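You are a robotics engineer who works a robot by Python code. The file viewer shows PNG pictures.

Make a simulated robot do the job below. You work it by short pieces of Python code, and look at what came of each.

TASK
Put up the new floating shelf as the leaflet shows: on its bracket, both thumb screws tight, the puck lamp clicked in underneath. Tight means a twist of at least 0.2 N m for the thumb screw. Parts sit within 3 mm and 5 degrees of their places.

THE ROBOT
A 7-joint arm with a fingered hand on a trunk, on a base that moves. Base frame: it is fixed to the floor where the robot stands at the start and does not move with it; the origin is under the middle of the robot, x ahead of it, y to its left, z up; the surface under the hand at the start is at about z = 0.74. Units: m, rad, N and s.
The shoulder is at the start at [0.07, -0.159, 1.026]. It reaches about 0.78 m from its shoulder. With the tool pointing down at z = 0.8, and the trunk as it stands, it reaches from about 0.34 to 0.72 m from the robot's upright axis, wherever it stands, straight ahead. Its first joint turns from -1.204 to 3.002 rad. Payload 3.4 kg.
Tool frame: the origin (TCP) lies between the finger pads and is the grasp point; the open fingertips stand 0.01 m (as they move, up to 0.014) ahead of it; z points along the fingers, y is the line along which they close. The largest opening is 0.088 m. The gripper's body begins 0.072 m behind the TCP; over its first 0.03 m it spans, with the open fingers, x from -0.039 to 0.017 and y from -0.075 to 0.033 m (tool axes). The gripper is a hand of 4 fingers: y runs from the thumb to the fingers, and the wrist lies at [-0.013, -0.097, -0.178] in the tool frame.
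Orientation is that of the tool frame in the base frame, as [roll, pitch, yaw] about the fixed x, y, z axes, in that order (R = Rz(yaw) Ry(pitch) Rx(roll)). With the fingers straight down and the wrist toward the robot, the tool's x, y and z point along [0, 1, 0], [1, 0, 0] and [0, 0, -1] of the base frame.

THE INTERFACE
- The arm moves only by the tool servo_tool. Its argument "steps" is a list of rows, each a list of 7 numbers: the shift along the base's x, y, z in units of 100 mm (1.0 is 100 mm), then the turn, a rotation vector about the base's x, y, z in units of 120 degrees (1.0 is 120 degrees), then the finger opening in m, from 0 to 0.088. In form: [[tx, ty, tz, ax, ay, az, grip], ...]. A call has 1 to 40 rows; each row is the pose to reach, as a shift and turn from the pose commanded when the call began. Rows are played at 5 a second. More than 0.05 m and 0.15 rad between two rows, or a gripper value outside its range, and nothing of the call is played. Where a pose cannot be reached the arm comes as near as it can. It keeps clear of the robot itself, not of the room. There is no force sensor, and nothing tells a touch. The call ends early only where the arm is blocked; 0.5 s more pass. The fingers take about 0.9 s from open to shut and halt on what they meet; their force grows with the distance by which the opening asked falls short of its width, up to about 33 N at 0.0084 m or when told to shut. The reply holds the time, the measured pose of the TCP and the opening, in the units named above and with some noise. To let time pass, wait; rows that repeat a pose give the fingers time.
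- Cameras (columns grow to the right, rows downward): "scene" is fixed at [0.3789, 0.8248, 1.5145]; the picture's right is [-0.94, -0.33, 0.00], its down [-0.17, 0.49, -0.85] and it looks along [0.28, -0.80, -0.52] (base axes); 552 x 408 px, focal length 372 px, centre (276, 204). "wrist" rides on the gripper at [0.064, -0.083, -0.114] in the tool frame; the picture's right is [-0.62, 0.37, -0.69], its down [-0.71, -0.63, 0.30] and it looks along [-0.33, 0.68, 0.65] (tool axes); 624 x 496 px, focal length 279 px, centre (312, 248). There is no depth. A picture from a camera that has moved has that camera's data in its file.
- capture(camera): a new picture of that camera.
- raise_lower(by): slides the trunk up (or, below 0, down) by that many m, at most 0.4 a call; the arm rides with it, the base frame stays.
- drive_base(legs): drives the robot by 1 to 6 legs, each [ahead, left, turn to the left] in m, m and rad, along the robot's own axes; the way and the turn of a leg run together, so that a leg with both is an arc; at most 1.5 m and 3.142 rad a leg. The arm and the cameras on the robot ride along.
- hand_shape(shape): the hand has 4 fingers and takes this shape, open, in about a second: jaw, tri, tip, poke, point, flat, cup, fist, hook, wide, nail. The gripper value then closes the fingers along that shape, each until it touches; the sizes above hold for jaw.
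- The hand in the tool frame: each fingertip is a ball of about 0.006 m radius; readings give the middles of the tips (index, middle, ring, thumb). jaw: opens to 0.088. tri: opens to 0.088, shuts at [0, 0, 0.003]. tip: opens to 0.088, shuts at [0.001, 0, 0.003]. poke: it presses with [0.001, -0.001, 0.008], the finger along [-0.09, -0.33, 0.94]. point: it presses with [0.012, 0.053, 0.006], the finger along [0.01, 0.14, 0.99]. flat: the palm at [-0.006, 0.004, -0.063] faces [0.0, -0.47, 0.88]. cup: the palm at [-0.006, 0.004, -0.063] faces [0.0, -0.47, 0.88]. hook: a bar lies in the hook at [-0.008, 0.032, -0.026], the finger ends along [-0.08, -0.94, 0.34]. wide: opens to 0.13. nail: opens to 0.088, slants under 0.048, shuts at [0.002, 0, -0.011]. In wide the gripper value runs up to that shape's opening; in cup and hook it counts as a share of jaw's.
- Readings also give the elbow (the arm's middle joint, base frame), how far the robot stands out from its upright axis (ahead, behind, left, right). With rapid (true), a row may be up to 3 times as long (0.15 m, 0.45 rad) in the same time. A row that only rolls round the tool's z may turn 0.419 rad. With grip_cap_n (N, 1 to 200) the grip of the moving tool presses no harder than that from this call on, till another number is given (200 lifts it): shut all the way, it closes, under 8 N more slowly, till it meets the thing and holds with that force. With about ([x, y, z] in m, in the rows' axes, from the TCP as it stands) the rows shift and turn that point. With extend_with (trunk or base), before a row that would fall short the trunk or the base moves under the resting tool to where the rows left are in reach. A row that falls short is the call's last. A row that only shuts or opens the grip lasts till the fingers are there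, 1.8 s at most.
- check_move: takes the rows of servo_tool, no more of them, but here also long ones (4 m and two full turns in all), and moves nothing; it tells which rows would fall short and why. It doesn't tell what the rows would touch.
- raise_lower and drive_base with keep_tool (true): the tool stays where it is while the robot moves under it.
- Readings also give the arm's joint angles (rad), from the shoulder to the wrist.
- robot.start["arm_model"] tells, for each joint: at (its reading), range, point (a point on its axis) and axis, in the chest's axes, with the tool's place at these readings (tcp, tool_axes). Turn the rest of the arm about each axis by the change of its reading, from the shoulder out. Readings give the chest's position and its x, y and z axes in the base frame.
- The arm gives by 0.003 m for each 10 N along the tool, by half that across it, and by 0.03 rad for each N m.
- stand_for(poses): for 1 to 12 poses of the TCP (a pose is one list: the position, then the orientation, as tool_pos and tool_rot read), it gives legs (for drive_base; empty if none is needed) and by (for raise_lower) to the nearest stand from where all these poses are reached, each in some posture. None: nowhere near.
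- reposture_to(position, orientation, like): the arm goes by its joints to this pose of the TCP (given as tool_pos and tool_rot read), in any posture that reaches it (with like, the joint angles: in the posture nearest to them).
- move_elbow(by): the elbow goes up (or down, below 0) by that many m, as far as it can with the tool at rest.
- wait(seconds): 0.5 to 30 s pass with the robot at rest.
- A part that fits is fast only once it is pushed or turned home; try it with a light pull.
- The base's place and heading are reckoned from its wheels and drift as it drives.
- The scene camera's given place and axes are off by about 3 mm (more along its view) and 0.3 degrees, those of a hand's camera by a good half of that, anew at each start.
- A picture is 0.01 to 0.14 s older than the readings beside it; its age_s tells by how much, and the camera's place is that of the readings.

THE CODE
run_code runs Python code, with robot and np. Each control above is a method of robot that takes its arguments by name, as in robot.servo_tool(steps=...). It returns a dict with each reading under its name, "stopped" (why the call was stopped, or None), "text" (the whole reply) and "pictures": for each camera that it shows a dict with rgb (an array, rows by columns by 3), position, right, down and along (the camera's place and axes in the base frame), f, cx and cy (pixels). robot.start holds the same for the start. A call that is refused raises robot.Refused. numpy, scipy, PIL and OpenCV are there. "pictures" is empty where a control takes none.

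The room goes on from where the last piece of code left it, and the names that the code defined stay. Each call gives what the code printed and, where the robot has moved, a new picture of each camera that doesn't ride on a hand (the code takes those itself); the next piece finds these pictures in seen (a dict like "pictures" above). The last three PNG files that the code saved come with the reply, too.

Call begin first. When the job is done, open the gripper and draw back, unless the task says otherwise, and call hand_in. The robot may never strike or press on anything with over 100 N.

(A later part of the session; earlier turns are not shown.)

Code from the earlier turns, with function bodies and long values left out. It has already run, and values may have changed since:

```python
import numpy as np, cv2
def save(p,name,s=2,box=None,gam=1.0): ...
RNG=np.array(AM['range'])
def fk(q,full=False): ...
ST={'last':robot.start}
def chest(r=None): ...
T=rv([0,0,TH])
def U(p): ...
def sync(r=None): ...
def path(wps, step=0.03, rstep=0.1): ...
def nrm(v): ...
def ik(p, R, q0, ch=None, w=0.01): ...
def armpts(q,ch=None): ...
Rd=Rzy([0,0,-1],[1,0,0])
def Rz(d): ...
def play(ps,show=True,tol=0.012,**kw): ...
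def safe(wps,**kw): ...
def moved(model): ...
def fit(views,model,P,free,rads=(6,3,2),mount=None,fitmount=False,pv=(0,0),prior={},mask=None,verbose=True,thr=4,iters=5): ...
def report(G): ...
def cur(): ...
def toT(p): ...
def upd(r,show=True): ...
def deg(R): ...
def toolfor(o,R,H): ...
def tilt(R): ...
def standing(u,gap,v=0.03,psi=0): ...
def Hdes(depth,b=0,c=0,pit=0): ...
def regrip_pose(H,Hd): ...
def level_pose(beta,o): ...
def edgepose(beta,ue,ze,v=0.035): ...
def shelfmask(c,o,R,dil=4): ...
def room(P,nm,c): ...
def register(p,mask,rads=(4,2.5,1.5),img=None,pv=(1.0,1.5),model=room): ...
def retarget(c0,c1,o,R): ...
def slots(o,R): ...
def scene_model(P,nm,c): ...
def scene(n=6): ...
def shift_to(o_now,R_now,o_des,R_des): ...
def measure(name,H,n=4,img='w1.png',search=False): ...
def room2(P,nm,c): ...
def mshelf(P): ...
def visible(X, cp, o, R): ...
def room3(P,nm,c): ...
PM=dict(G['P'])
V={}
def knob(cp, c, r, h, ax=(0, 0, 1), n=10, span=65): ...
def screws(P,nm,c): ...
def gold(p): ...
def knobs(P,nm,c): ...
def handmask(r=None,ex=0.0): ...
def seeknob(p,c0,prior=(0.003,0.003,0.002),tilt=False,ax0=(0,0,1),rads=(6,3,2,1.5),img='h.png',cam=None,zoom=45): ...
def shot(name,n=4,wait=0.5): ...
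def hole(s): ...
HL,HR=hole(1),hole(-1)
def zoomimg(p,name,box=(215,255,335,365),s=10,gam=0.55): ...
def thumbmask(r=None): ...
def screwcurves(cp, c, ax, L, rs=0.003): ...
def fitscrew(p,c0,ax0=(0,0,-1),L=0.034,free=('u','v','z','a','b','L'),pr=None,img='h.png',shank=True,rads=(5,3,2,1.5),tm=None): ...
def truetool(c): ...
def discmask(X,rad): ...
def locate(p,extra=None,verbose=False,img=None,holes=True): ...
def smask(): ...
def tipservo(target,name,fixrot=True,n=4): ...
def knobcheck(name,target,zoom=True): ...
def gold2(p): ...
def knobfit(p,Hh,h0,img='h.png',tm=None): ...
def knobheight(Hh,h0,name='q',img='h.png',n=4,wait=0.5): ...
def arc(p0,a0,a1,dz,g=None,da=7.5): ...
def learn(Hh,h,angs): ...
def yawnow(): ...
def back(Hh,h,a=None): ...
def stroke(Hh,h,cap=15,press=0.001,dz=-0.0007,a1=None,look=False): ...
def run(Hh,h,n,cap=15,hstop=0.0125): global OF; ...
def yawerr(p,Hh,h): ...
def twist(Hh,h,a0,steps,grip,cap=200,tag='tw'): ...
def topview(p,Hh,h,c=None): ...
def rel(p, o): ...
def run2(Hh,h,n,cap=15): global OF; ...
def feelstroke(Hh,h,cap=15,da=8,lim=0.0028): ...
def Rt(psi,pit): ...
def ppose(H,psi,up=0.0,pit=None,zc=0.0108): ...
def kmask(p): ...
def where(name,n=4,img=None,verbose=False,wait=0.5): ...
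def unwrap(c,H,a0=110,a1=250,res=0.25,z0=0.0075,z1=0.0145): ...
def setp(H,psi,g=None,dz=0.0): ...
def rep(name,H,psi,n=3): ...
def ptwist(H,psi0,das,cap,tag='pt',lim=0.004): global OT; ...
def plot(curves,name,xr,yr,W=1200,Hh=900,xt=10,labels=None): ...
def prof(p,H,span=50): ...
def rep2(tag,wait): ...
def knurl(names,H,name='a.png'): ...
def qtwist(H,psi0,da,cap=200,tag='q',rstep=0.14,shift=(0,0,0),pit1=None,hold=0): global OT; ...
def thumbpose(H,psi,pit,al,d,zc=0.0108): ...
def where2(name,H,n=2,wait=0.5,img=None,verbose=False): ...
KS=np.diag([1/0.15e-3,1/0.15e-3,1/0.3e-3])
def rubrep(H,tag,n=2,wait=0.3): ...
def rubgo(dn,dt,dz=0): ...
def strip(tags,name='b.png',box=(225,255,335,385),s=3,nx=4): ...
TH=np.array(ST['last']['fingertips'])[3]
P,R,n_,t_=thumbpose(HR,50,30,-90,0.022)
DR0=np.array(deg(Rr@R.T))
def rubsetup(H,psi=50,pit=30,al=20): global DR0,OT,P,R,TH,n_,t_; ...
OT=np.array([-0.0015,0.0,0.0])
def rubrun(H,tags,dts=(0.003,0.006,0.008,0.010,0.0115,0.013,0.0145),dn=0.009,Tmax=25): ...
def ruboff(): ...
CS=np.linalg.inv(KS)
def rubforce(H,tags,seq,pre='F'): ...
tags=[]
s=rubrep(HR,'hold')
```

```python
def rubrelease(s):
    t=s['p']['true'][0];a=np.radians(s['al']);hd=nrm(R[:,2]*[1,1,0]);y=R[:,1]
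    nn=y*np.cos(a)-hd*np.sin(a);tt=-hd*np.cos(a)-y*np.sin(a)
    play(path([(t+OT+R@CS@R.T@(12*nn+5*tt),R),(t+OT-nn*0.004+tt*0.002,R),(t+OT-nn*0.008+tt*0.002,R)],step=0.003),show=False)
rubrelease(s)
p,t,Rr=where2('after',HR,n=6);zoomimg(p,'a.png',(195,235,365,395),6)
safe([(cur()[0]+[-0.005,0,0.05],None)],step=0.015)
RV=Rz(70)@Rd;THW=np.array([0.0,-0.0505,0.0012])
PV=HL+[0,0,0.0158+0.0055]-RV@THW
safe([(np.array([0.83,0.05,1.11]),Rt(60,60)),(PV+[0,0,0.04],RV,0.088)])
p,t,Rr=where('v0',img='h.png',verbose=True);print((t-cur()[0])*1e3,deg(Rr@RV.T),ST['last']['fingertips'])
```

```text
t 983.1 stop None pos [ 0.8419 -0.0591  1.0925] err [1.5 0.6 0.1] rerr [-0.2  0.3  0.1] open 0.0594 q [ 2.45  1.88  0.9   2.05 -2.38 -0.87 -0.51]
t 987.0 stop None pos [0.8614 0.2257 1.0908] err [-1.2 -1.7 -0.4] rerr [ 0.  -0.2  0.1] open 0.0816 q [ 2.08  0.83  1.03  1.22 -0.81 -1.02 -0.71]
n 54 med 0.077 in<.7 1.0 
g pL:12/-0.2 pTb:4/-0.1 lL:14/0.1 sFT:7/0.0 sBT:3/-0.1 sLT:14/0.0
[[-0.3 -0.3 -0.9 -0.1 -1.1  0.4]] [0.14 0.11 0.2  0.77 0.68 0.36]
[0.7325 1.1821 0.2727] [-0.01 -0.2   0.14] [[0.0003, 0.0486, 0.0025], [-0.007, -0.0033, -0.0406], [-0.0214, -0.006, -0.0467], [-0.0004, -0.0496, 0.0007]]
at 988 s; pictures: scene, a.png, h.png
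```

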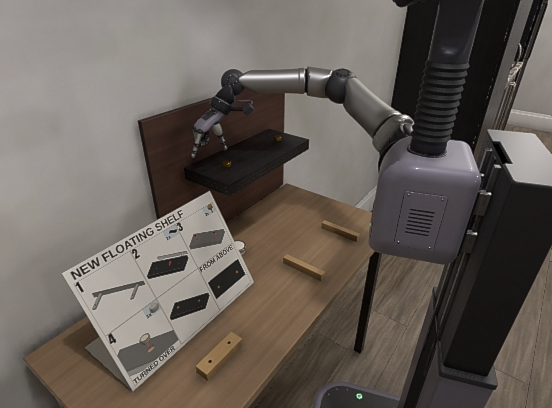

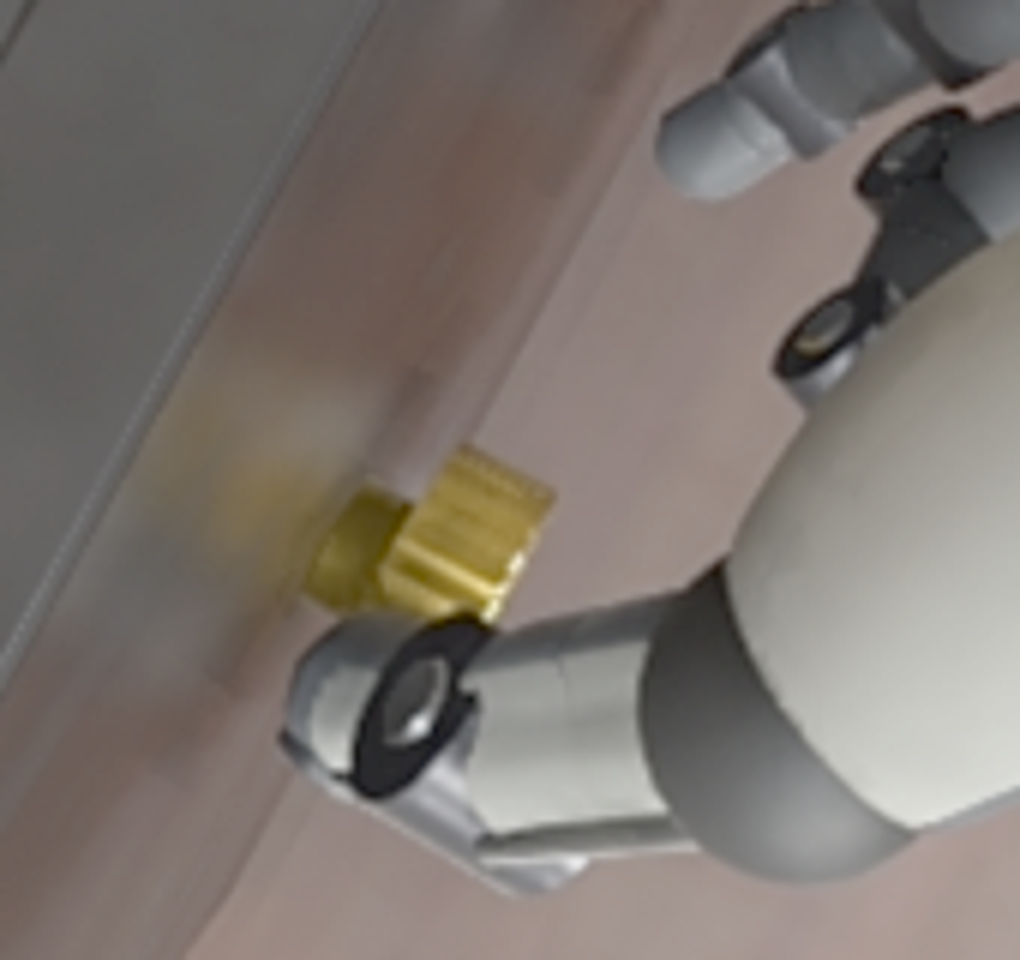

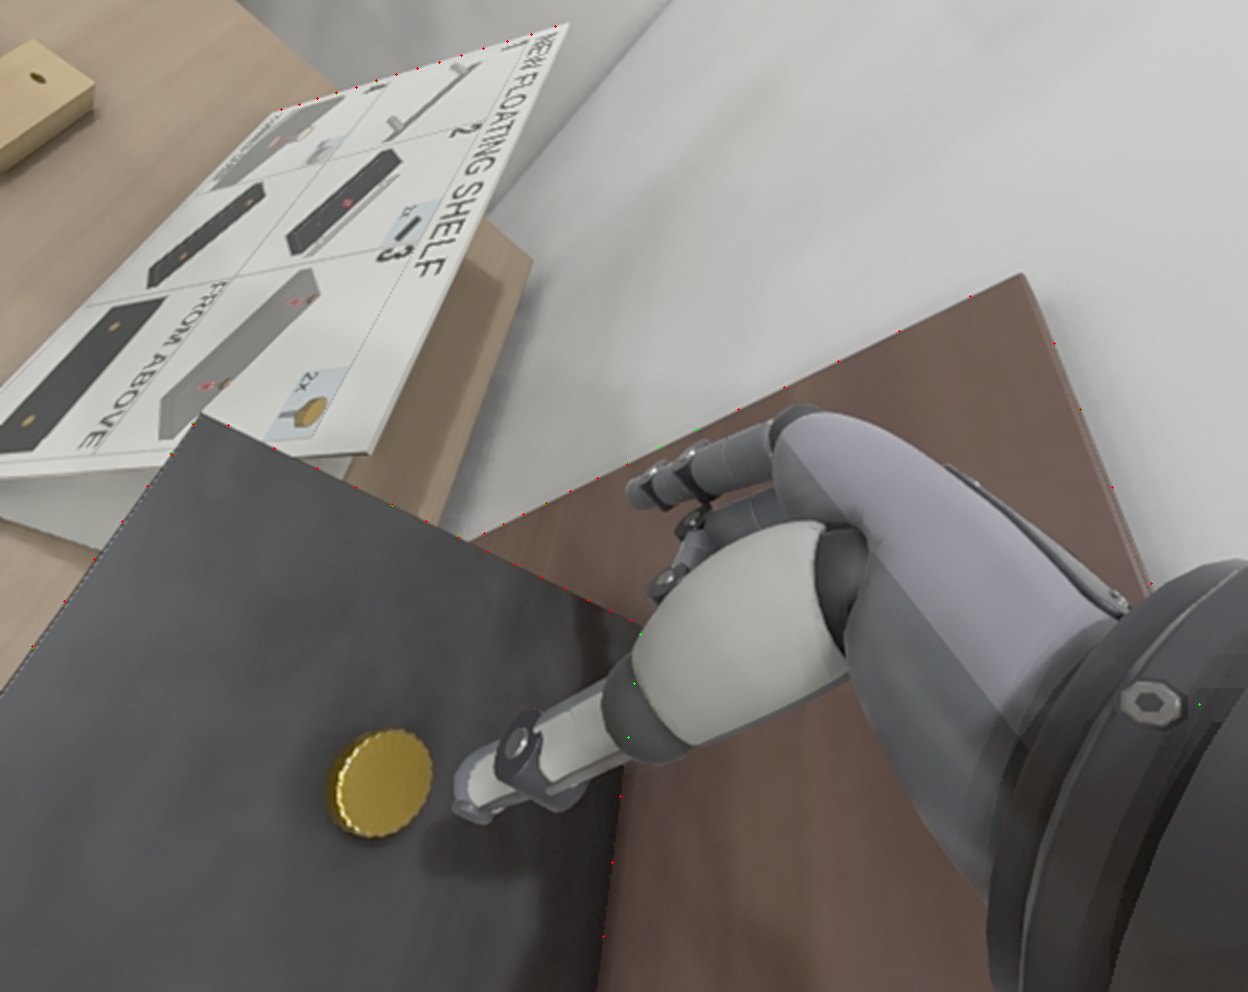

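```python
OV=cur()[0]-t;es=[];ds=[]
for dz in (0.012,0.007,0.004):
    play(path([(PV+OV+[0,0,dz],RV)],step=0.008),show=False);p,t,Rr=where('v',n=2);es.append(cur()[0]-t);ds.append(deg(Rr@RV.T))
O1=np.mean(es,0);D1=np.mean(ds,0);print(np.round(np.array(es)*1e3,1).tolist(),ds)
tags=[]
for dz in (-0.002,-0.005,-0.008,-0.011,-0.006,0.004):
    play(path([(PV+O1+[0,0,dz],RV)],step=0.002),show=False);tg='v%d'%len(tags);p,t,Rr=where(tg,n=2);tags.append(tg)
    lag=(cur()[0]-O1-t)@RV;F=KS@lag;f=np.array(ST['last']['fingertips'])[3];M=-np.radians(np.array(deg(Rr@RV.T))-D1)@RV/0.03
    print(dz,'lag',np.round(lag*1e3,1),'F',np.round(F,1),'M',np.round(M,2),'from F',np.round(np.cross(f+[0,0,0.005],F),2),'thumb',np.round(f*1e3,1),'tip rel knob',np.round((t+Rr@f-HL-[0,0,0.0158])@RV*1e3,1))
    if np.linalg.norm((t+Rr@f-HL)[:2])>0.008: play(path([(PV+O1+[0,0,0.006],RV)],step=0.004),show=False);break
strip(tags,box=(185,305,335,435),s=2,nx=3)
```

```text
[[-1.9, -0.8, -0.7], [-2.1, -1.8, 0.4], [-3.4, -1.1, 0.4]] [array([-0.02, -0.22,  0.15]), array([ 0.01, -0.23,  0.15]), array([ 0.06, -0.25,  0.13])]
-0.002 lag [ 0.7 -0.1  1.5] F [ 4.7 -0.7  4.8] M [-0.12  0.05  0.03] from F [-0.24  0.03  0.23] thumb [ -1.1 -50.3   0.9] tip rel knob [-2.   0.3 -5.4]
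-0.005 lag [0.7 1.4 4. ] F [ 4.7  9.  13.5] M [-0.29  0.15  0.1 ] from F [-0.71  0.02  0.24] thumb [  0.8 -48.4   1.2] tip rel knob [-0.2  0.7 -4.9]
-0.008 lag [-0.2  0.9  6.6] F [-1.3  6.  21.9] M [-0.5   0.21  0.16] from F [-1.12  0.02 -0.07] thumb [ -1.3 -49.6   0.5] tip rel knob [-1.5  0.  -5.4]
-0.011 lag [-0.6  1.9  9.4] F [-3.7 12.6 31.2] M [-0.6   0.21  0.1 ] from F [-1.62  0.02 -0.2 ] thumb [ -1.3 -49.6   0.5] tip rel knob [-1.  -1.  -5.4]
-0.006 lag [0.5 2.4 5. ] F [ 3.5 16.1 16.6] M [-0.37  0.14  0.09] from F [-0.9   0.02  0.17] thumb [  0.1 -49.4  -0.1] tip rel knob [-0.7 -1.3 -6.2]
0.004 lag [-0.6  1.2  1.1] F [-4.   8.2  3.6] M [ 0.03  0.   -0.01] from F [-0.23 -0.03 -0.2 ] thumb [  0.1 -49.9   1.3] tip rel knob [  0.6  -0.6 -10.4]
at 1005 s; pictures: scene, b.png
```

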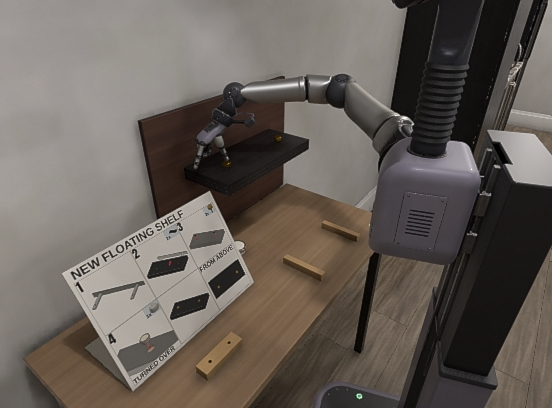

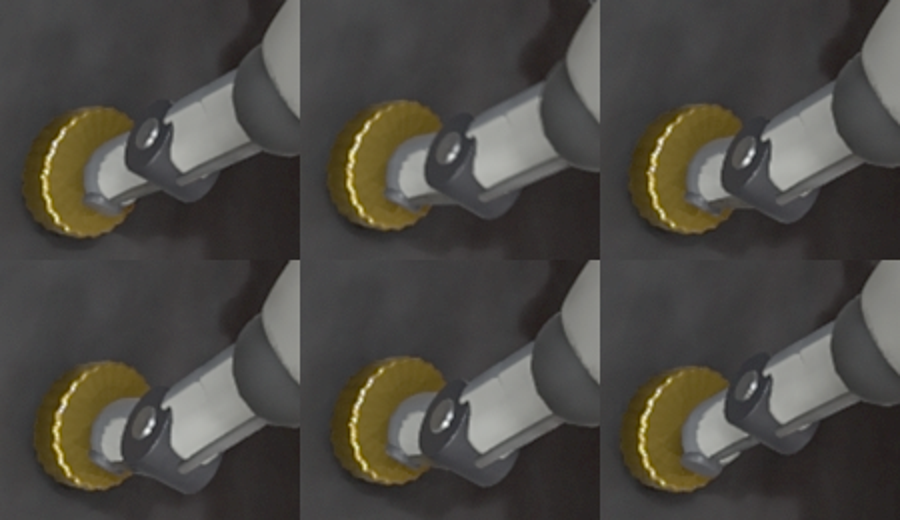

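```python
RV2=Rz(50)@Rd
safe([(cur()[0]+[0,0,0.015],None),(HL+[0,0,0.04],RV2,0.042)],step=0.015)
PG=HL+[0,0,0.0088+0.003]
def centre(P_,R_,O,g=0.042):
    for k in range(3):
        play(path([(P_+O,R_,g)],step=0.006),show=False);p,t,Rr=where('z',n=2);e=t-P_
        if np.linalg.norm(e)<0.0008: break
        O=O-0.7*e
    return O,t
def sliptest(cp_,dirv,O,start=0.003,step=0.002,mx=0.016):
    O,t=centre(PG,RV2,O)
    play(path([(None,None,0.0)]),show=False,grip_cap_n=cp_);p,t0,R0=where('z',n=2);o0=ST['last']['opening'];C0=cur()[0];d=start;mv=[]
    while True:
        play(path([(C0+dirv*d,RV2)],step=0.002),show=False);p,t,Rr=where('z',n=2);m=(t-t0)@dirv;mv.append((round(d*1e3,1),round(m*1e3,1)))
        if m>0.0022 or d>=mx: break
        d+=step
    f=np.array(ST['last']['fingertips'])[[0,3]];o1=ST['last']['opening']
    play(path([(None,None,0.042)]),show=False);p,te,Re=where('z',n=2)
    print('cap',cp_,'open',o0,o1,mv,'lag at slip',np.round((te-t)@RV2*1e3,1),np.round(f*1e3,1).tolist());return O
OG=np.array([-0.002,-0.001,0.0])
for cp_ in (6,12):
    OG=sliptest(cp_,np.array([0,0,1.]),OG)
```

```text
t 1006.1 stop None pos [0.8465 0.1786 1.069 ] err [ 1.1 -1.4  0.3] rerr [ 0.2 -0.1  0.1] open 0.0416 q [ 2.28  1.02  0.81  1.54 -1.08 -0.83 -0.24]
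cap 6 open 0.018 0.0171 [(3.0, np.float64(1.2)), (5.0, np.float64(3.2))] lag at slip [ 0.7 -0.4 -2. ] [[0.7, 14.8, 4.1], [-0.9, -18.1, 2.7]]
cap 12 open 0.0183 0.0172 [(3.0, np.float64(0.7)), (5.0, np.float64(1.7)), (7.0, np.float64(3.1))] lag at slip [ 0.9 -0.4 -4.1] [[-0.4, 14.0, 2.9], [-0.1, -17.9, 3.6]]
at 1025 s; pictures: scene
```

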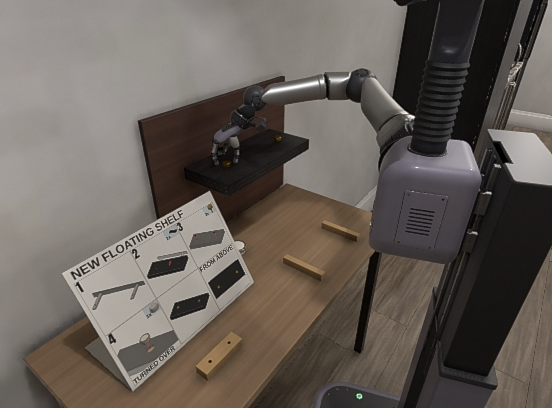

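```python
safe([(cur()[0]+[0,0,0.04],None,0.042)],step=0.015)
P,R=ppose(HL,72,0.04);OT=np.array([-0.002,-0.001,0.0])
safe([(P+OT+[-0.005,0,0.01],R),(P+OT-[0,0,0.022],R)],step=0.012)
p,t,Rr=where('tl1',verbose=True,img='h.png');OT=cur()[0]-t;print(OT)
P,R=ppose(HL,72,0.004);safe([(P+OT,R)],step=0.005)
p,t,Rr=where('tl2',verbose=True);OT=cur()[0]-t;print(OT)
qtwist(HL,72,20)
```

```text
t 1026.3 stop None pos [0.8442 0.1804 1.0882] err [0.5 0.3 0.6] rerr [ 0.  -0.1  0.2] open 0.0413 q [ 2.29  1.02  0.85  1.53 -1.08 -0.87 -0.22]
t 1029.7 stop None pos [0.8412 0.1796 1.0589] err [ 0.2 -0.1 -0.3] rerr [-0.   0.2 -0.1] open 0.0413 q [ 2.36  1.2   0.65  2.1  -2.56 -0.66  0.22]
n 59 med 0.133 in<.7 0.86 
g pL:4/-0.1 pT:3/0.0 lT:3/0.9 sFP:11/-0.0 sFT:15/-0.1 sFL:4/0.2 sBT:5/0.1 sLT:14/-0.1
[[-0.7 -0.3 -0.2  2.6 -2.5  0. ]] [0.07 0.28 0.08 0.59 0.4  0.73]
[-0.0003 -0.0008  0.0009]
t 1031.1 stop None pos [0.8441 0.1797 1.0468] err [ 1.4 -0.2  0.7] rerr [-0.1  0.3 -0.1] open 0.0413 q [ 2.31  1.19  0.66  2.09 -2.61 -0.65  0.26]
n 59 med 0.133 in<.7 0.9 
g pL:5/-0.1 pT:3/0.0 lT:3/1.0 sFP:12/0.0 sFT:15/-0.1 sFL:4/0.1 sBT:5/0.1 sLT:12/-0.0
[[-0.   0.1 -2.   2.  -2.7  0.7]] [0.07 0.27 0.07 0.5  0.39 0.72]
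[-0.0013 -0.0009 -0.0009]
72 rot [ 0.03  0.15 -0.  ] read [-0.01  0.24 -0.08] pos [ 0.8 -2.  -0.1] open 0.0149 [[0.7, 15.4, 2.9], [-1.1, -13.8, 2.1]]
  give deg [0.19 0.1  0.4 ] => Nm 0.23 lag [ 0.6  1.1 -0.6] rel knob [ 2.5  0.  -0.9] open 0.0156 [[0.7, 14.2, 2.0], [-1.6, -15.2, 1.7]]
  give deg [0.13 0.04 0.07] => Nm 0.04 lag [ 0.7  0.6 -0.6] rel knob [ 2.6 -0.4 -0.9] open 0.0157 [[0.7, 14.2, 2.0], [-1.6, -15.2, 1.7]]
at 1042 s; pictures: scene, h.png, b.png, a.png
```

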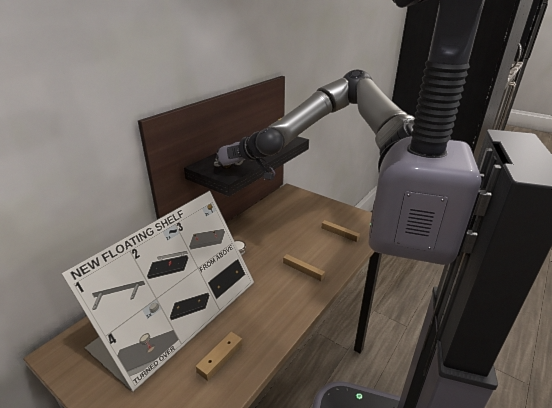

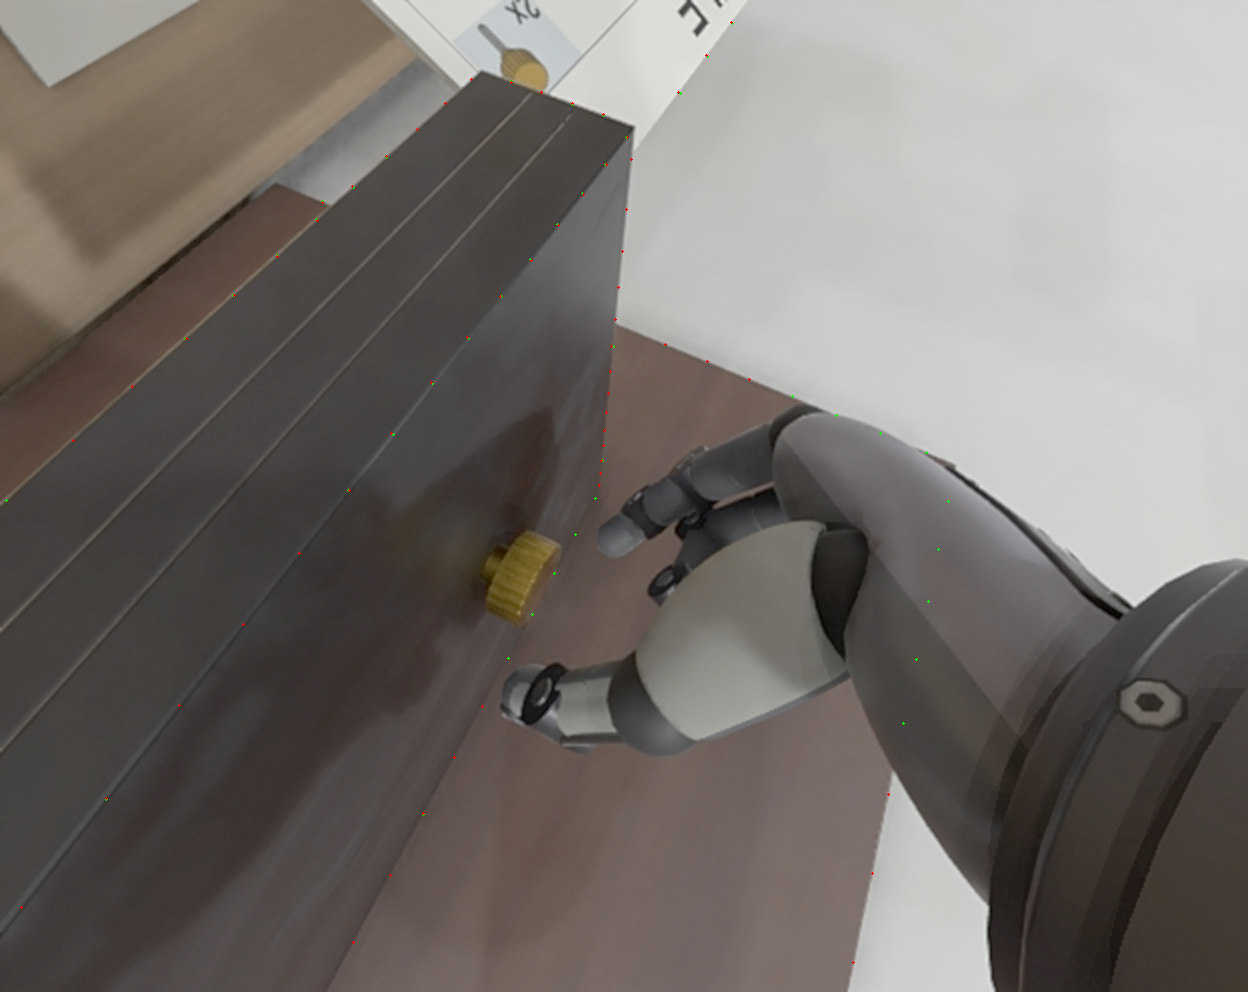

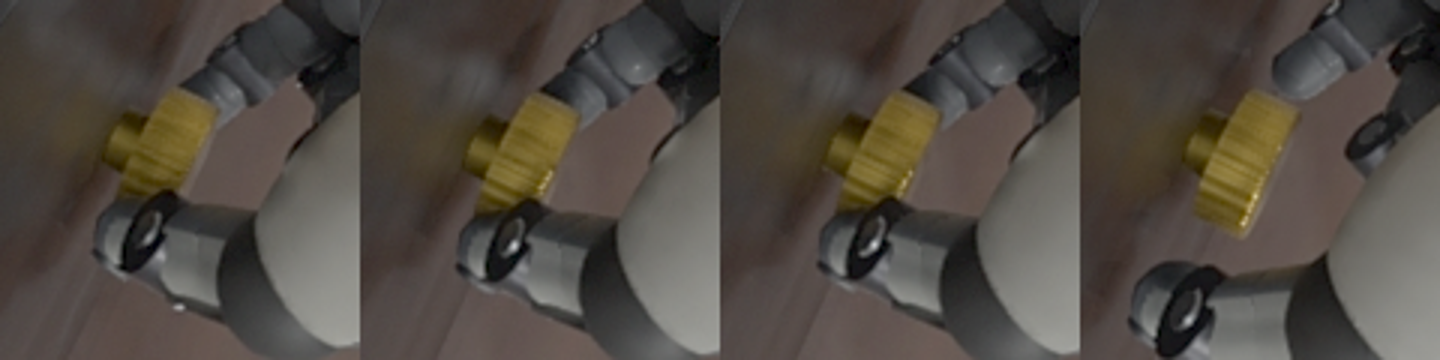

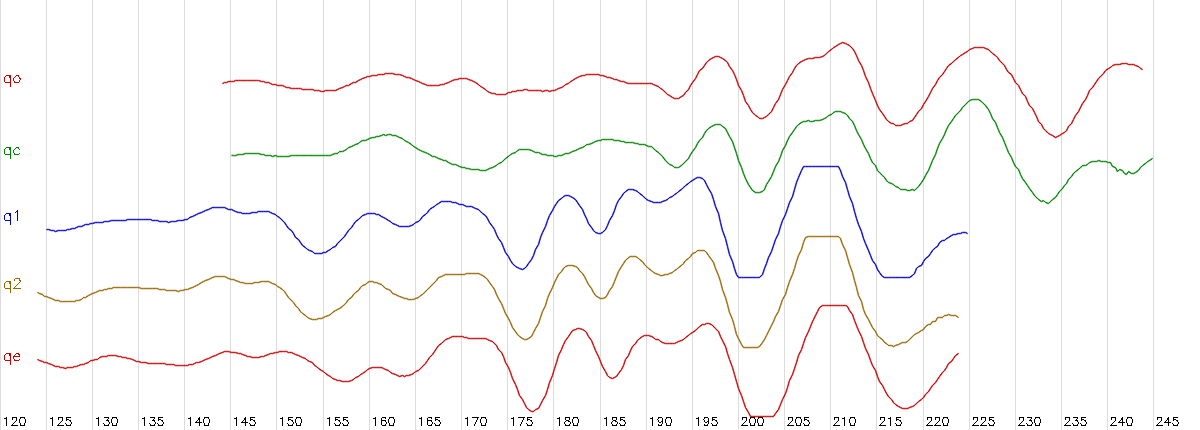

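```python
play(path([(cur()[0]+[0,0,0.02],None),(None,None,0.06)],step=0.008),show=False,grip_cap_n=200)
OT=np.array([-0.0013,-0.0005,0.0])
rubsetup(HL,psi=55)
tags=[]
rubgo(0.004,0,0.0005)
s=rubforce(HL,tags,[(35,3),(49,12),(50,20),(50,24),(50,27),(50,29)],pre='L')
s=rubrep(HL,'hold');tags.append('hold')
rubrelease(s)
strip(tags);knurl(tags,HL)
```

```text
t 1045.3 stop None pos [0.8589 0.189  1.0436] err [ 1.  -0.1 -0.9] rerr [-0.2  0.1  0. ] open 0.0567 q [ 2.14  0.96  0.77  2.03 -2.73 -1.04  0.59]
g pL:10/-0.1 pT:3/-0.1 sFP:8/0.1 sFT:9/-0.3 sFL:2/-0.9 sLT:12/0.0 k2:6/0.2
[[ 0.7  0.2 -0.6  0.3 -2.5  1.1]] [0.05 0.1  0.06 0.43 0.43 0.46]
[[-1.5, -0.1, 0.1], [-1.5, -0.6, 0.3], [-1.8, -0.1, 1.1], [-2.5, -0.2, 0.7]]
Ls N 11.7 T -0.5 Fz -3.6 | torque -0.01 | d 17.6 al 18.3 z 0.8 | thumb [-0.1 -2.8  0.4] | M [-0.02 -0.    0.05] from F [ 0.12 -0.07 -0.1 ] open 0.0599
L35_3 N 35.0 T 3.0 Fz -1.2 | torque 0.04 | d 16.8 al 15.3 z 1.8 | thumb [-0.5 -2.8  0.2] | M [-0.04 -0.07  0.08] from F [ 0.06 -0.03 -0.39] open 0.0601
L49_12 N 48.5 T 17.5 Fz -3.7 | torque 0.20 | d 17.6 al 10.8 z 1.6 | thumb [ 0.5 -4.2  0. ] | M [ 0.01 -0.08  0.07] from F [ 0.18 -0.08 -0.91] open 0.06
L50_20 N 49.4 T 19.4 Fz 0.9 | torque 0.22 | d 17.5 al 9.1 z 1.7 | thumb [ 0.5 -4.2  0. ] | M [-0.01 -0.05  0.02] from F [ 0.05  0.01 -0.93] open 0.0601
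L50_24 N 51.9 T 18.7 Fz -0.4 | torque 0.21 | d 16.3 al 10.5 z 2.1 | thumb [-0.4 -2.6  1.2] | M [ 0.   -0.04  0.01] from F [ 0.08 -0.01 -0.85] open 0.0606
L50_27 N 37.8 T 27.9 Fz -2.9 | torque 0.32 | d 16.5 al -8.8 z 1.7 | thumb [ 1.9 -3.2  1.1] | M [ 0.08 -0.12 -0.  ] from F [ 0.23 -0.07 -0.65] open 0.0615
L50_29 N 29.0 T 20.3 Fz -0.1 | torque 0.23 | d 17.0 al -32.1 z 2.9 | thumb [ 2.7 -4.4  0.1] | M [ 0.05 -0.08  0.21] from F [ 0.1  -0.06  0.04] open 0.0599
hold N 30.5 T 21.9 Fz 0.3 | torque 0.25 | d 16.2 al -34.3 z 2.1 | thumb [ 3.4 -3.1  0.6] | M [ 0.07 -0.11  0.23] from F [ 0.12 -0.08  0.09] open 0.0604
at 1062 s; pictures: scene, b.png, a.png
```

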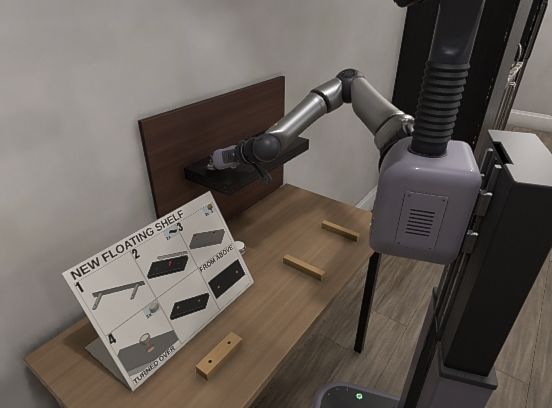

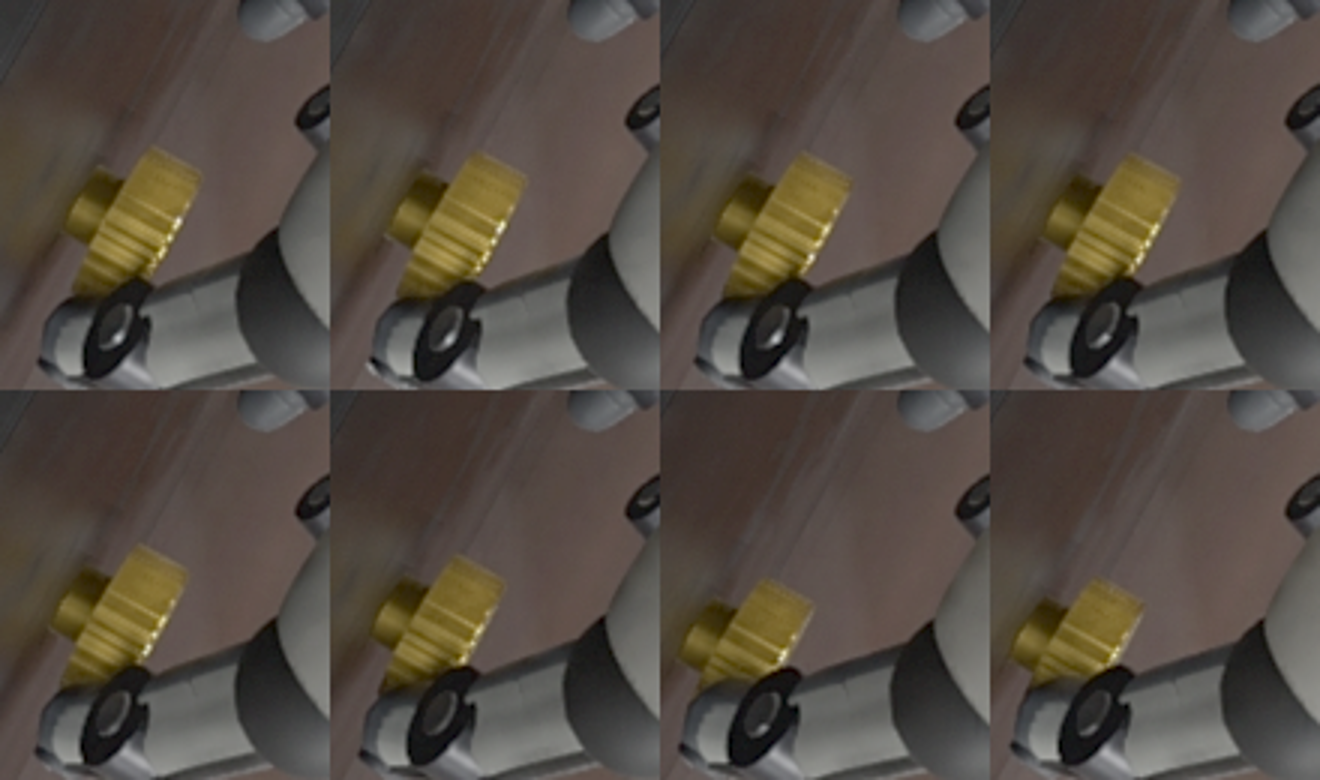

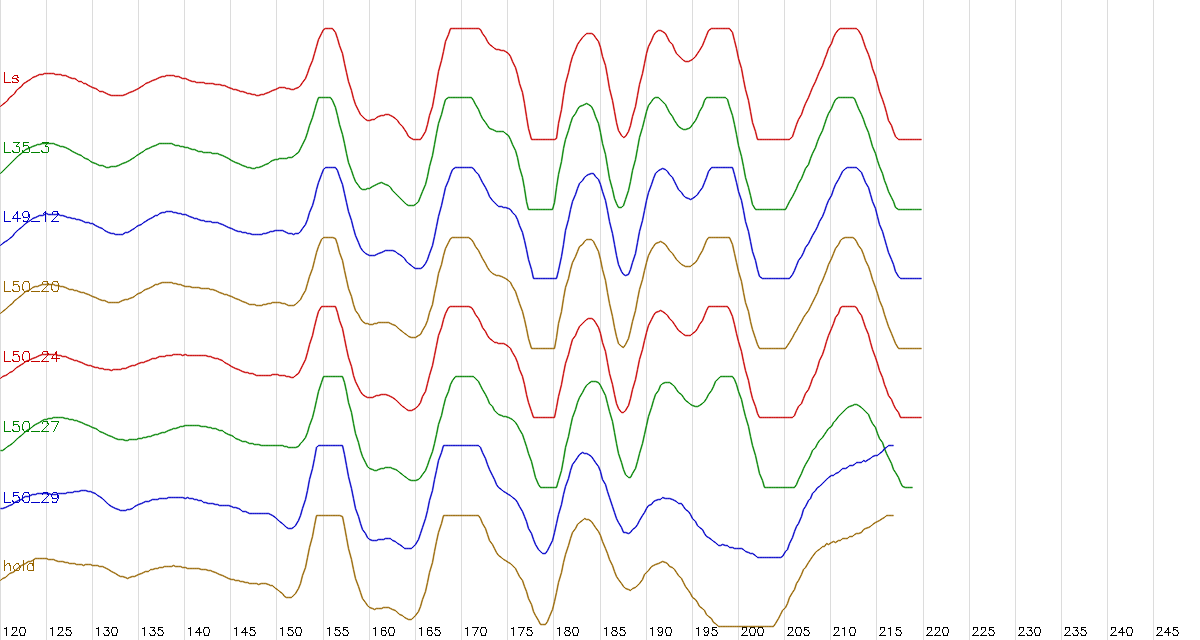

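```python
safe([(cur()[0]+[-0.005,0,0.05],None),(np.array([0.78,0.16,1.11]),Rt(55,45))],step=0.02)
def Ru(az,pit):
    hd=np.array([np.cos(np.radians(az)),np.sin(np.radians(az)),0]);c,s_=np.cos(np.radians(pit)),np.sin(np.radians(pit))
    z=hd*c+[0,0,s_];x=-hd*s_+[0,0,c];return np.c_[x,np.cross(z,x),z]
LAMP=np.array([PM['au'],PM['av'],PM['az']]) if 'au' in PM else None;print(LAMP,PM.get('ar'))
c_,C_=chest();ch0=(U(c_),T.T@C_);print(ch0[0],armpts(np.array(ST['last']['joint angles']),ch0).round(3))
rng=np.random.default_rng(0)
def sols(p,R,ch,n=30):
    out=[]
    for i in range(n):
        q0=np.array([1.7,0.8,0.9,1.7,0,0,0])+rng.normal(size=7)*[.5,.5,.5,.3,1.5,1.2,1.5]
        q,e1,e2=ik(p,R,np.clip(q0,RNG[:,0]+.1,RNG[:,1]-.1),ch,w=0.002)
        if e1<0.001 and e2<0.01: out.append((q,armpts(q,ch)))
    return out
PK=np.array([0.8026,0.2009,0.758]);PI=np.array([0.8453,0.05,0.975])
for zc in (1.17,1.08,1.0):
    ch=(np.r_[ch0[0][:2],zc],ch0[1])
    for nm,p_,R_ in (('pick',PK,Rt(55,50)),('ins',PI,Ru(45,50))):
        S=sols(p_,R_,ch,14);S.sort(key=lambda s:(np.sign(s[0][5]),s[1][3][2]))
        print(zc,nm)
        for q,A in S[::2]: print('   ',q.round(2),'el',A[3].round(2),'wr',A[5].round(2))
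```

```text
t 1064.7 stop None pos [0.7812 0.1583 1.11  ] err [ 1.2 -1.7 -0. ] rerr [-0.1  0.1 -0. ] open 0.0592 q [ 2.49  1.26  0.82  2.27 -2.21 -1.11  0.26]
[0.8026 0.2009 0.7649] 0.023585970792248848
[0.2298 0.2198 1.1813] [[ 0.326  0.157  1.182]
 [ 0.348  0.095  1.182]
 [ 0.389  0.024  1.202]
 [ 0.509 -0.124  1.253]
 [ 0.566 -0.045  1.256]
 [ 0.63   0.143  1.247]
 [ 0.674  0.152  1.215]]
1.17 pick
    [ 1.23  0.87  1.1   1.7  -0.03  0.85 -2.15] el [ 0.59 -0.03  1.09] wr [0.66 0.18 0.9 ]
    [ 1.64  0.55  0.45  1.7  -0.01  0.86 -1.58] el [0.63 0.05 1.16] wr [0.66 0.18 0.9 ]
    [ 1.75  0.18  0.08  1.7   0.01  0.86 -1.09] el [0.62 0.14 1.19] wr [0.66 0.18 0.9 ]
    [ 1.75  0.07 -0.01  1.7   0.02  0.86 -0.95] el [0.62 0.17 1.19] wr [0.66 0.18 0.9 ]
1.17 ins
    [ 0.25  0.86  2.42  1.28  1.45 -1.3  -1.53] el [ 0.48 -0.07  0.98] wr [0.7  0.04 0.83]
    [ 0.66  0.99  1.71  1.28  1.83 -1.57 -1.51] el [ 0.53 -0.07  1.03] wr [0.7  0.04 0.83]
    [ 0.82  0.99  1.47  1.28  1.95 -1.65 -1.49] el [ 0.54 -0.07  1.05] wr [0.7  0.04 0.83]
    [ 0.89  0.99  1.35  1.28 -1.14  1.68  1.67] el [ 0.55 -0.07  1.05] wr [0.7  0.04 0.83]
    [ 1.35  0.77  0.52  1.28 -0.59  1.95  1.9 ] el [ 0.6  -0.01  1.1 ] wr [0.7  0.04 0.83]
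1.08 pick
    [ 1.64  0.94  0.88  1.94  0.19  0.9  -2.21] el [ 0.59 -0.05  1.07] wr [0.66 0.18 0.9 ]
    [ 2.03  0.46  0.24  1.94  0.12  0.81 -1.5 ] el [0.61 0.06 1.17] wr [0.66 0.18 0.9 ]
1.08 ins
    [ 1.3  -0.34 -1.06  1.62 -1.98 -1.55 -0.15] el [0.57 0.25 0.99] wr [0.7  0.04 0.83]
    [ 1.16  1.2   1.25  1.62  2.04 -1.6  -1.62] el [ 0.54 -0.11  1.02] wr [0.7  0.04 0.83]
    [ 1.65  1.03  0.55  1.62  2.32 -1.82 -1.47] el [ 0.58 -0.07  1.07] wr [0.7  0.04 0.83]
    [ 1.17  1.2   1.24  1.62 -1.1   1.6   1.52] el [ 0.54 -0.1   1.02] wr [0.7  0.04 0.83]
    [ 1.25  1.19  1.14  1.62 -1.07  1.63  1.54] el [ 0.54 -0.1   1.03] wr [0.7  0.04 0.83]
    [ 1.55  1.1   0.72  1.62 -0.91  1.75  1.62] el [ 0.56 -0.08  1.06] wr [0.7  0.04 0.83]
1.0 pick
    [ 1.24  1.14  1.61  2.08 -2.72 -1.06  0.41] el [ 0.56 -0.09  0.95] wr [0.66 0.18 0.9 ]
    [ 1.52  1.12  1.3   2.08  0.43  1.01 -2.61] el [ 0.57 -0.08  0.98] wr [0.66 0.18 0.9 ]
    [ 2.04  0.94  0.66  2.08  0.43  0.88 -2.26] el [ 0.58 -0.05  1.06] wr [0.66 0.18 0.9 ]
    [ 2.34  0.38  0.13  2.08  0.23  0.68 -1.47] el [0.58 0.07 1.16] wr [0.66 0.18 0.9 ]
1.0 ins
    [ 1.46  1.35  1.14  1.82  2.1  -1.47 -1.74] el [ 0.52 -0.13  0.98] wr [0.7  0.04 0.83]
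    [ 1.77  1.29  0.77  1.82  2.17 -1.54 -1.69] el [ 0.53 -0.12  1.  ] wr [0.7  0.04 0.83]
    [ 1.71 -0.27 -0.84  1.82 -2.32 -1.69 -0.2 ] el [0.59 0.24 1.02] wr [0.7  0.04 0.83]
    [ 1.48  1.35  1.12  1.82 -1.04  1.47  1.41] el [ 0.52 -0.13  0.98] wr [0.7  0.04 0.83]
    [ 1.52  1.34  1.07  1.82 -1.03  1.48  1.41] el [ 0.52 -0.13  0.98] wr [0.7  0.04 0.83]
at 1065 s; pictures: scene
```

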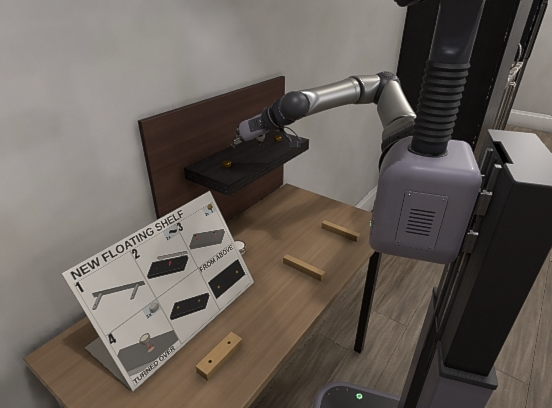

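```python
r=robot.drive_base(legs=[[-0.13,0,0]]);sync(r);upd(r);print(r['stopped'],U(r['chest position']))
p=shot('rr0');save(p,'a.png',2,None,0.7)
```

```text
t 1066.4 stop None pos [0.657  0.1161 1.1102] err [0. 0. 0.] rerr [0. 0. 0.] open 0.0592 q [ 2.49  1.26  0.82  2.27 -2.21 -1.11  0.26]
None [0.1065 0.1754 1.1797]
at 1067 s; pictures: scene, a.png
```

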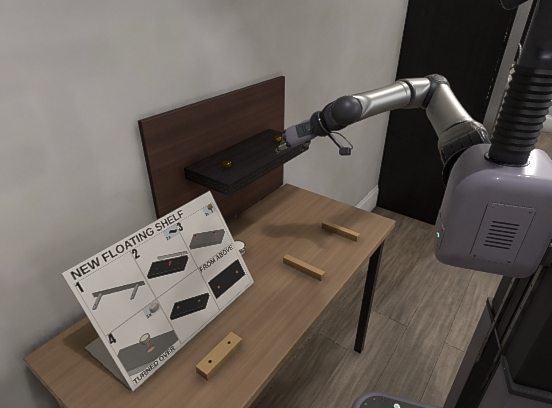

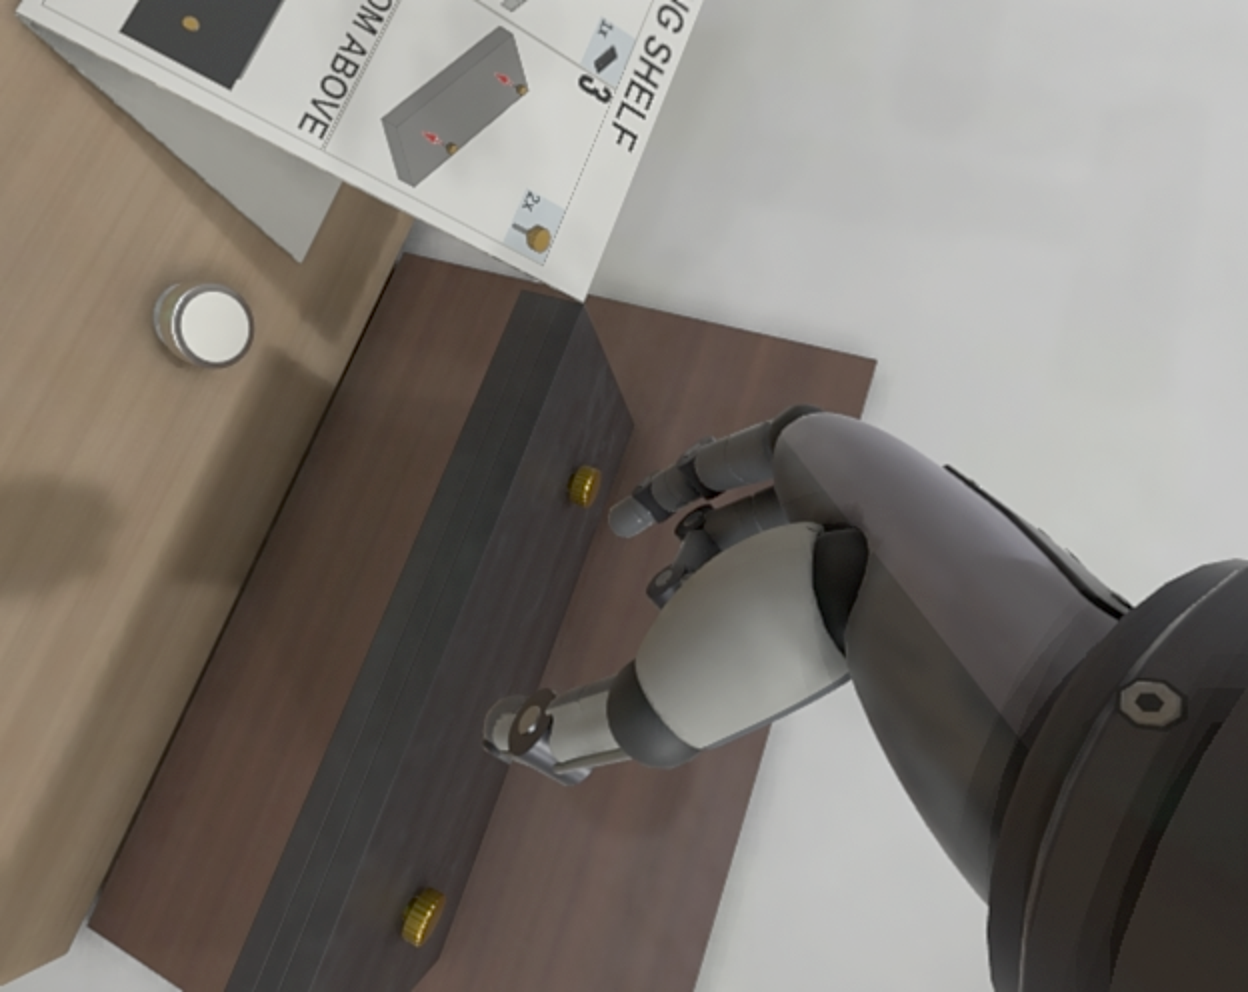

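```python
def reg(views):
    vs={}
    for n in views: q_=dict(V[n]);q_['mask']=V[n]['hm']|kmask(V[n]);vs[n]=q_
    def m0(P,nm,c):
        M=room3(P,nm,c);M.pop('shL',0);M.pop('shR',0);return M
    G=fit(vs,moved(m0),PM,['du','dv','dyaw'],rads=(8,5,3,2,1.5),pv=(1.0,1.5),thr=2.5);report(G);print(np.round(G['DW'],1));return G
G=reg(['rr0'])
# clearance model: boxes (lo,hi)
BOX={'shelf':([0.765,-0.16,0.9906],[0.945,0.26,1.045]),'panel':([0.95,-0.3,0.7],[1.1,0.9,2.0]),'table':([0.449,-0.289,0.68],[0.97,0.805,0.7407]),
     'bat1':([0.507,-0.105,0.74],[0.647,-0.077,0.7657]),'bat2':([0.507,0.137,0.74],[0.647,0.165,0.7657])}
for i in range(12):
    u0=0.655+i*0.0135;BOX['leaf%d'%i]=([u0,0.286,0.74],[0.88,0.71,0.745+(i+1)*0.0225])
HP=[([0,0.052,0.0],0.010),([0,-0.052,0],0.010),([0.008,0.05,-0.03],0.011),([-0.02,0.035,-0.03],0.012),([0,-0.04,-0.04],0.014),([-0.01,0.0,-0.075],0.032),([-0.01,-0.04,-0.09],0.032),([-0.013,-0.055,-0.125],0.042),([-0.013,-0.097,-0.178],0.045),([0.068,-0.09,-0.122],0.026),([0.05,-0.11,-0.15],0.015)]
def clear(q,ch,lamp=False,skip=()):
    a,b=fk(q);t=ch[0]+ch[1]@a;Rw=ch[1]@b;A=armpts(q,ch)
    pts=[(t+Rw@np.array(x),r_,'h%d'%i) for i,(x,r_) in enumerate(HP)]+[(A[3]+(A[5]-A[3])*s_,0.058-0.015*s_,'fa') for s_ in np.linspace(0,1,6)]
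    if lamp: pts.append((t,0.034,'lamp'))
    best=(9,)
    for X,r_,nm in pts:
        for k,(lo,hi) in BOX.items():
            if (nm,k) in skip: continue
            dd=np.linalg.norm(np.maximum(0,np.maximum(np.array(lo)-X,X-np.array(hi))))-r_
            if dd<best[0]: best=(round(dd,3),nm,k)
    return best,t,Rw
def chs(): 
    c_,C_=chest();return (U(c_),T.T@C_)
ch=chs();q=np.array(ST['last']['joint angles'])
for zc in (1.18,1.05):
    chz=(np.r_[ch[0][:2],zc],ch[1])
    for nm,p_,R_ in (('pick',PK,Rt(55,50)),('ins',PI,Ru(45,50))):
        S=[s for s in sols(p_,R_,chz,16) if s[0][5]>0];S.sort(key=lambda s:s[1][3][2])
        print(zc,nm)
        for q_,A in S[::2]: print('   ',q_.round(2),'el',A[3].round(2),'wr',A[5].round(2))
```

```text
n 130 med 0.119 in<.7 0.95 du=0.8(1.0) dv=0.1(1.1) dyaw=-0.6(1.7)
rr0 pL:16/0.1 pR:3/-0.2 pT:7/-0.0 tR:1/0.4 lT:8/0.2 sFP:34/-0.1 sFT:28/0.2 sFL:3/-0.0 sBT:14/0.1 sRT:2/-0.3 sLT:14/0.0
[[-0.  -0.  -0.3  0.8 -0.9  0. ]]
1.18 pick
    [0.66 0.4  2.41 0.97 0.12 0.57 2.95] el [0.42 0.03 0.98] wr [0.66 0.18 0.9 ]
    [ 1.36  0.41  0.79  0.97  0.24  0.43 -1.99] el [0.5  0.05 1.11] wr [0.66 0.18 0.9 ]
    [ 1.47  0.28  0.44  0.97  0.2   0.4  -1.6 ] el [0.5  0.08 1.13] wr [0.66 0.18 0.9 ]
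    [ 1.47  0.26  0.41  0.97  0.19  0.39 -1.55] el [0.5  0.08 1.13] wr [0.66 0.18 0.9 ]
    [ 1.51  0.13  0.15  0.97  0.13  0.37 -1.21] el [0.5  0.11 1.14] wr [0.66 0.18 0.9 ]
1.18 ins
1.05 pick
    [0.79 0.61 2.34 1.38 0.34 0.92 2.95] el [ 0.45 -0.02  0.89] wr [0.66 0.18 0.9 ]
    [ 1.79  0.55  0.68  1.38  0.56  0.53 -2.23] el [0.5  0.01 1.08] wr [0.66 0.18 0.9 ]
1.05 ins
    [ 1.13  0.86  1.54  1.04 -1.13  1.26  1.61] el [ 0.46 -0.07  0.96] wr [0.7  0.04 0.83]
    [ 1.27  0.84  1.28  1.04 -0.99  1.34  1.65] el [ 0.47 -0.06  0.98] wr [0.7  0.04 0.83]
    [ 1.62  0.61  0.43  1.04 -0.4   1.56  1.91] el [ 0.5  -0.01  1.04] wr [0.7  0.04 0.83]
at 1067 s; pictures: none, as the robot has not moved
```

```python
qa=np.array([2.35,1.2,0.85,2.1,-2.3,-0.25,0.5]);qb=np.array([2.35,1.2,0.85,2.1,0.8,0.3,-2.55]);qc=np.array([2.2,1.0,0.8,2.1,0.8,0.9,-2.55])
for A_,B_ in ((q,qa),(qa,qb),(qb,qc)):
    for s_ in np.linspace(0,1,5):
        b_,t,Rw=clear(A_+(B_-A_)*s_,ch);print(b_,t.round(2),(Rw@[0,.6,.8]).round(2),Rw[:,0].round(2))
    print()
```

```text
(np.float64(0.091), 'h0', 'shelf') [0.66 0.11 1.11] [ 0.81  0.17 -0.57] [-0.58  0.4  -0.71]
(np.float64(0.094), 'h0', 'shelf') [0.67 0.15 1.12] [ 0.79  0.34 -0.51] [-0.61  0.44 -0.66]
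(np.float64(0.106), 'h0', 'shelf') [0.68 0.19 1.12] [ 0.75  0.5  -0.43] [-0.66  0.46 -0.6 ]
(np.float64(0.113), 'h1', 'shelf') [0.68 0.22 1.13] [ 0.68  0.65 -0.34] [-0.71  0.46 -0.53]
(np.float64(0.118), 'h1', 'shelf') [0.67 0.25 1.15] [ 0.59  0.77 -0.25] [-0.77  0.44 -0.47]

(np.float64(0.118), 'h1', 'shelf') [0.67 0.25 1.15] [ 0.59  0.77 -0.25] [-0.77  0.44 -0.47]
(np.float64(0.139), 'h1', 'shelf') [0.64 0.27 1.15] [ 0.43  0.87 -0.22] [-0.85  0.31 -0.43]
(np.float64(0.148), 'h1', 'shelf') [0.64 0.28 1.18] [ 0.43  0.9  -0.09] [-0.83  0.36 -0.42]
(np.float64(0.134), 'h1', 'shelf') [0.67 0.26 1.18] [ 0.56  0.82 -0.08] [-0.77  0.48 -0.43]
(np.float64(0.115), 'h1', 'shelf') [0.67 0.24 1.14] [ 0.62  0.74 -0.26] [-0.76  0.49 -0.43]

(np.float64(0.115), 'h1', 'shelf') [0.67 0.24 1.14] [ 0.62  0.74 -0.26] [-0.76  0.49 -0.43]
(np.float64(0.098), 'h0', 'shelf') [0.68 0.23 1.11] [ 0.67  0.64 -0.39] [-0.74  0.5  -0.46]
(np.float64(0.063), 'h0', 'shelf') [0.68 0.21 1.07] [ 0.7   0.51 -0.49] [-0.71  0.49 -0.5 ]
(np.float64(0.046), 'h0', 'shelf') [0.68 0.19 1.04] [ 0.72  0.38 -0.58] [-0.69  0.48 -0.54]
(np.float64(0.046), 'h0', 'shelf') [0.68 0.17 1.02] [ 0.73  0.23 -0.64] [-0.66  0.45 -0.6 ]
at 1067 s; pictures: none, as the robot has not moved
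```

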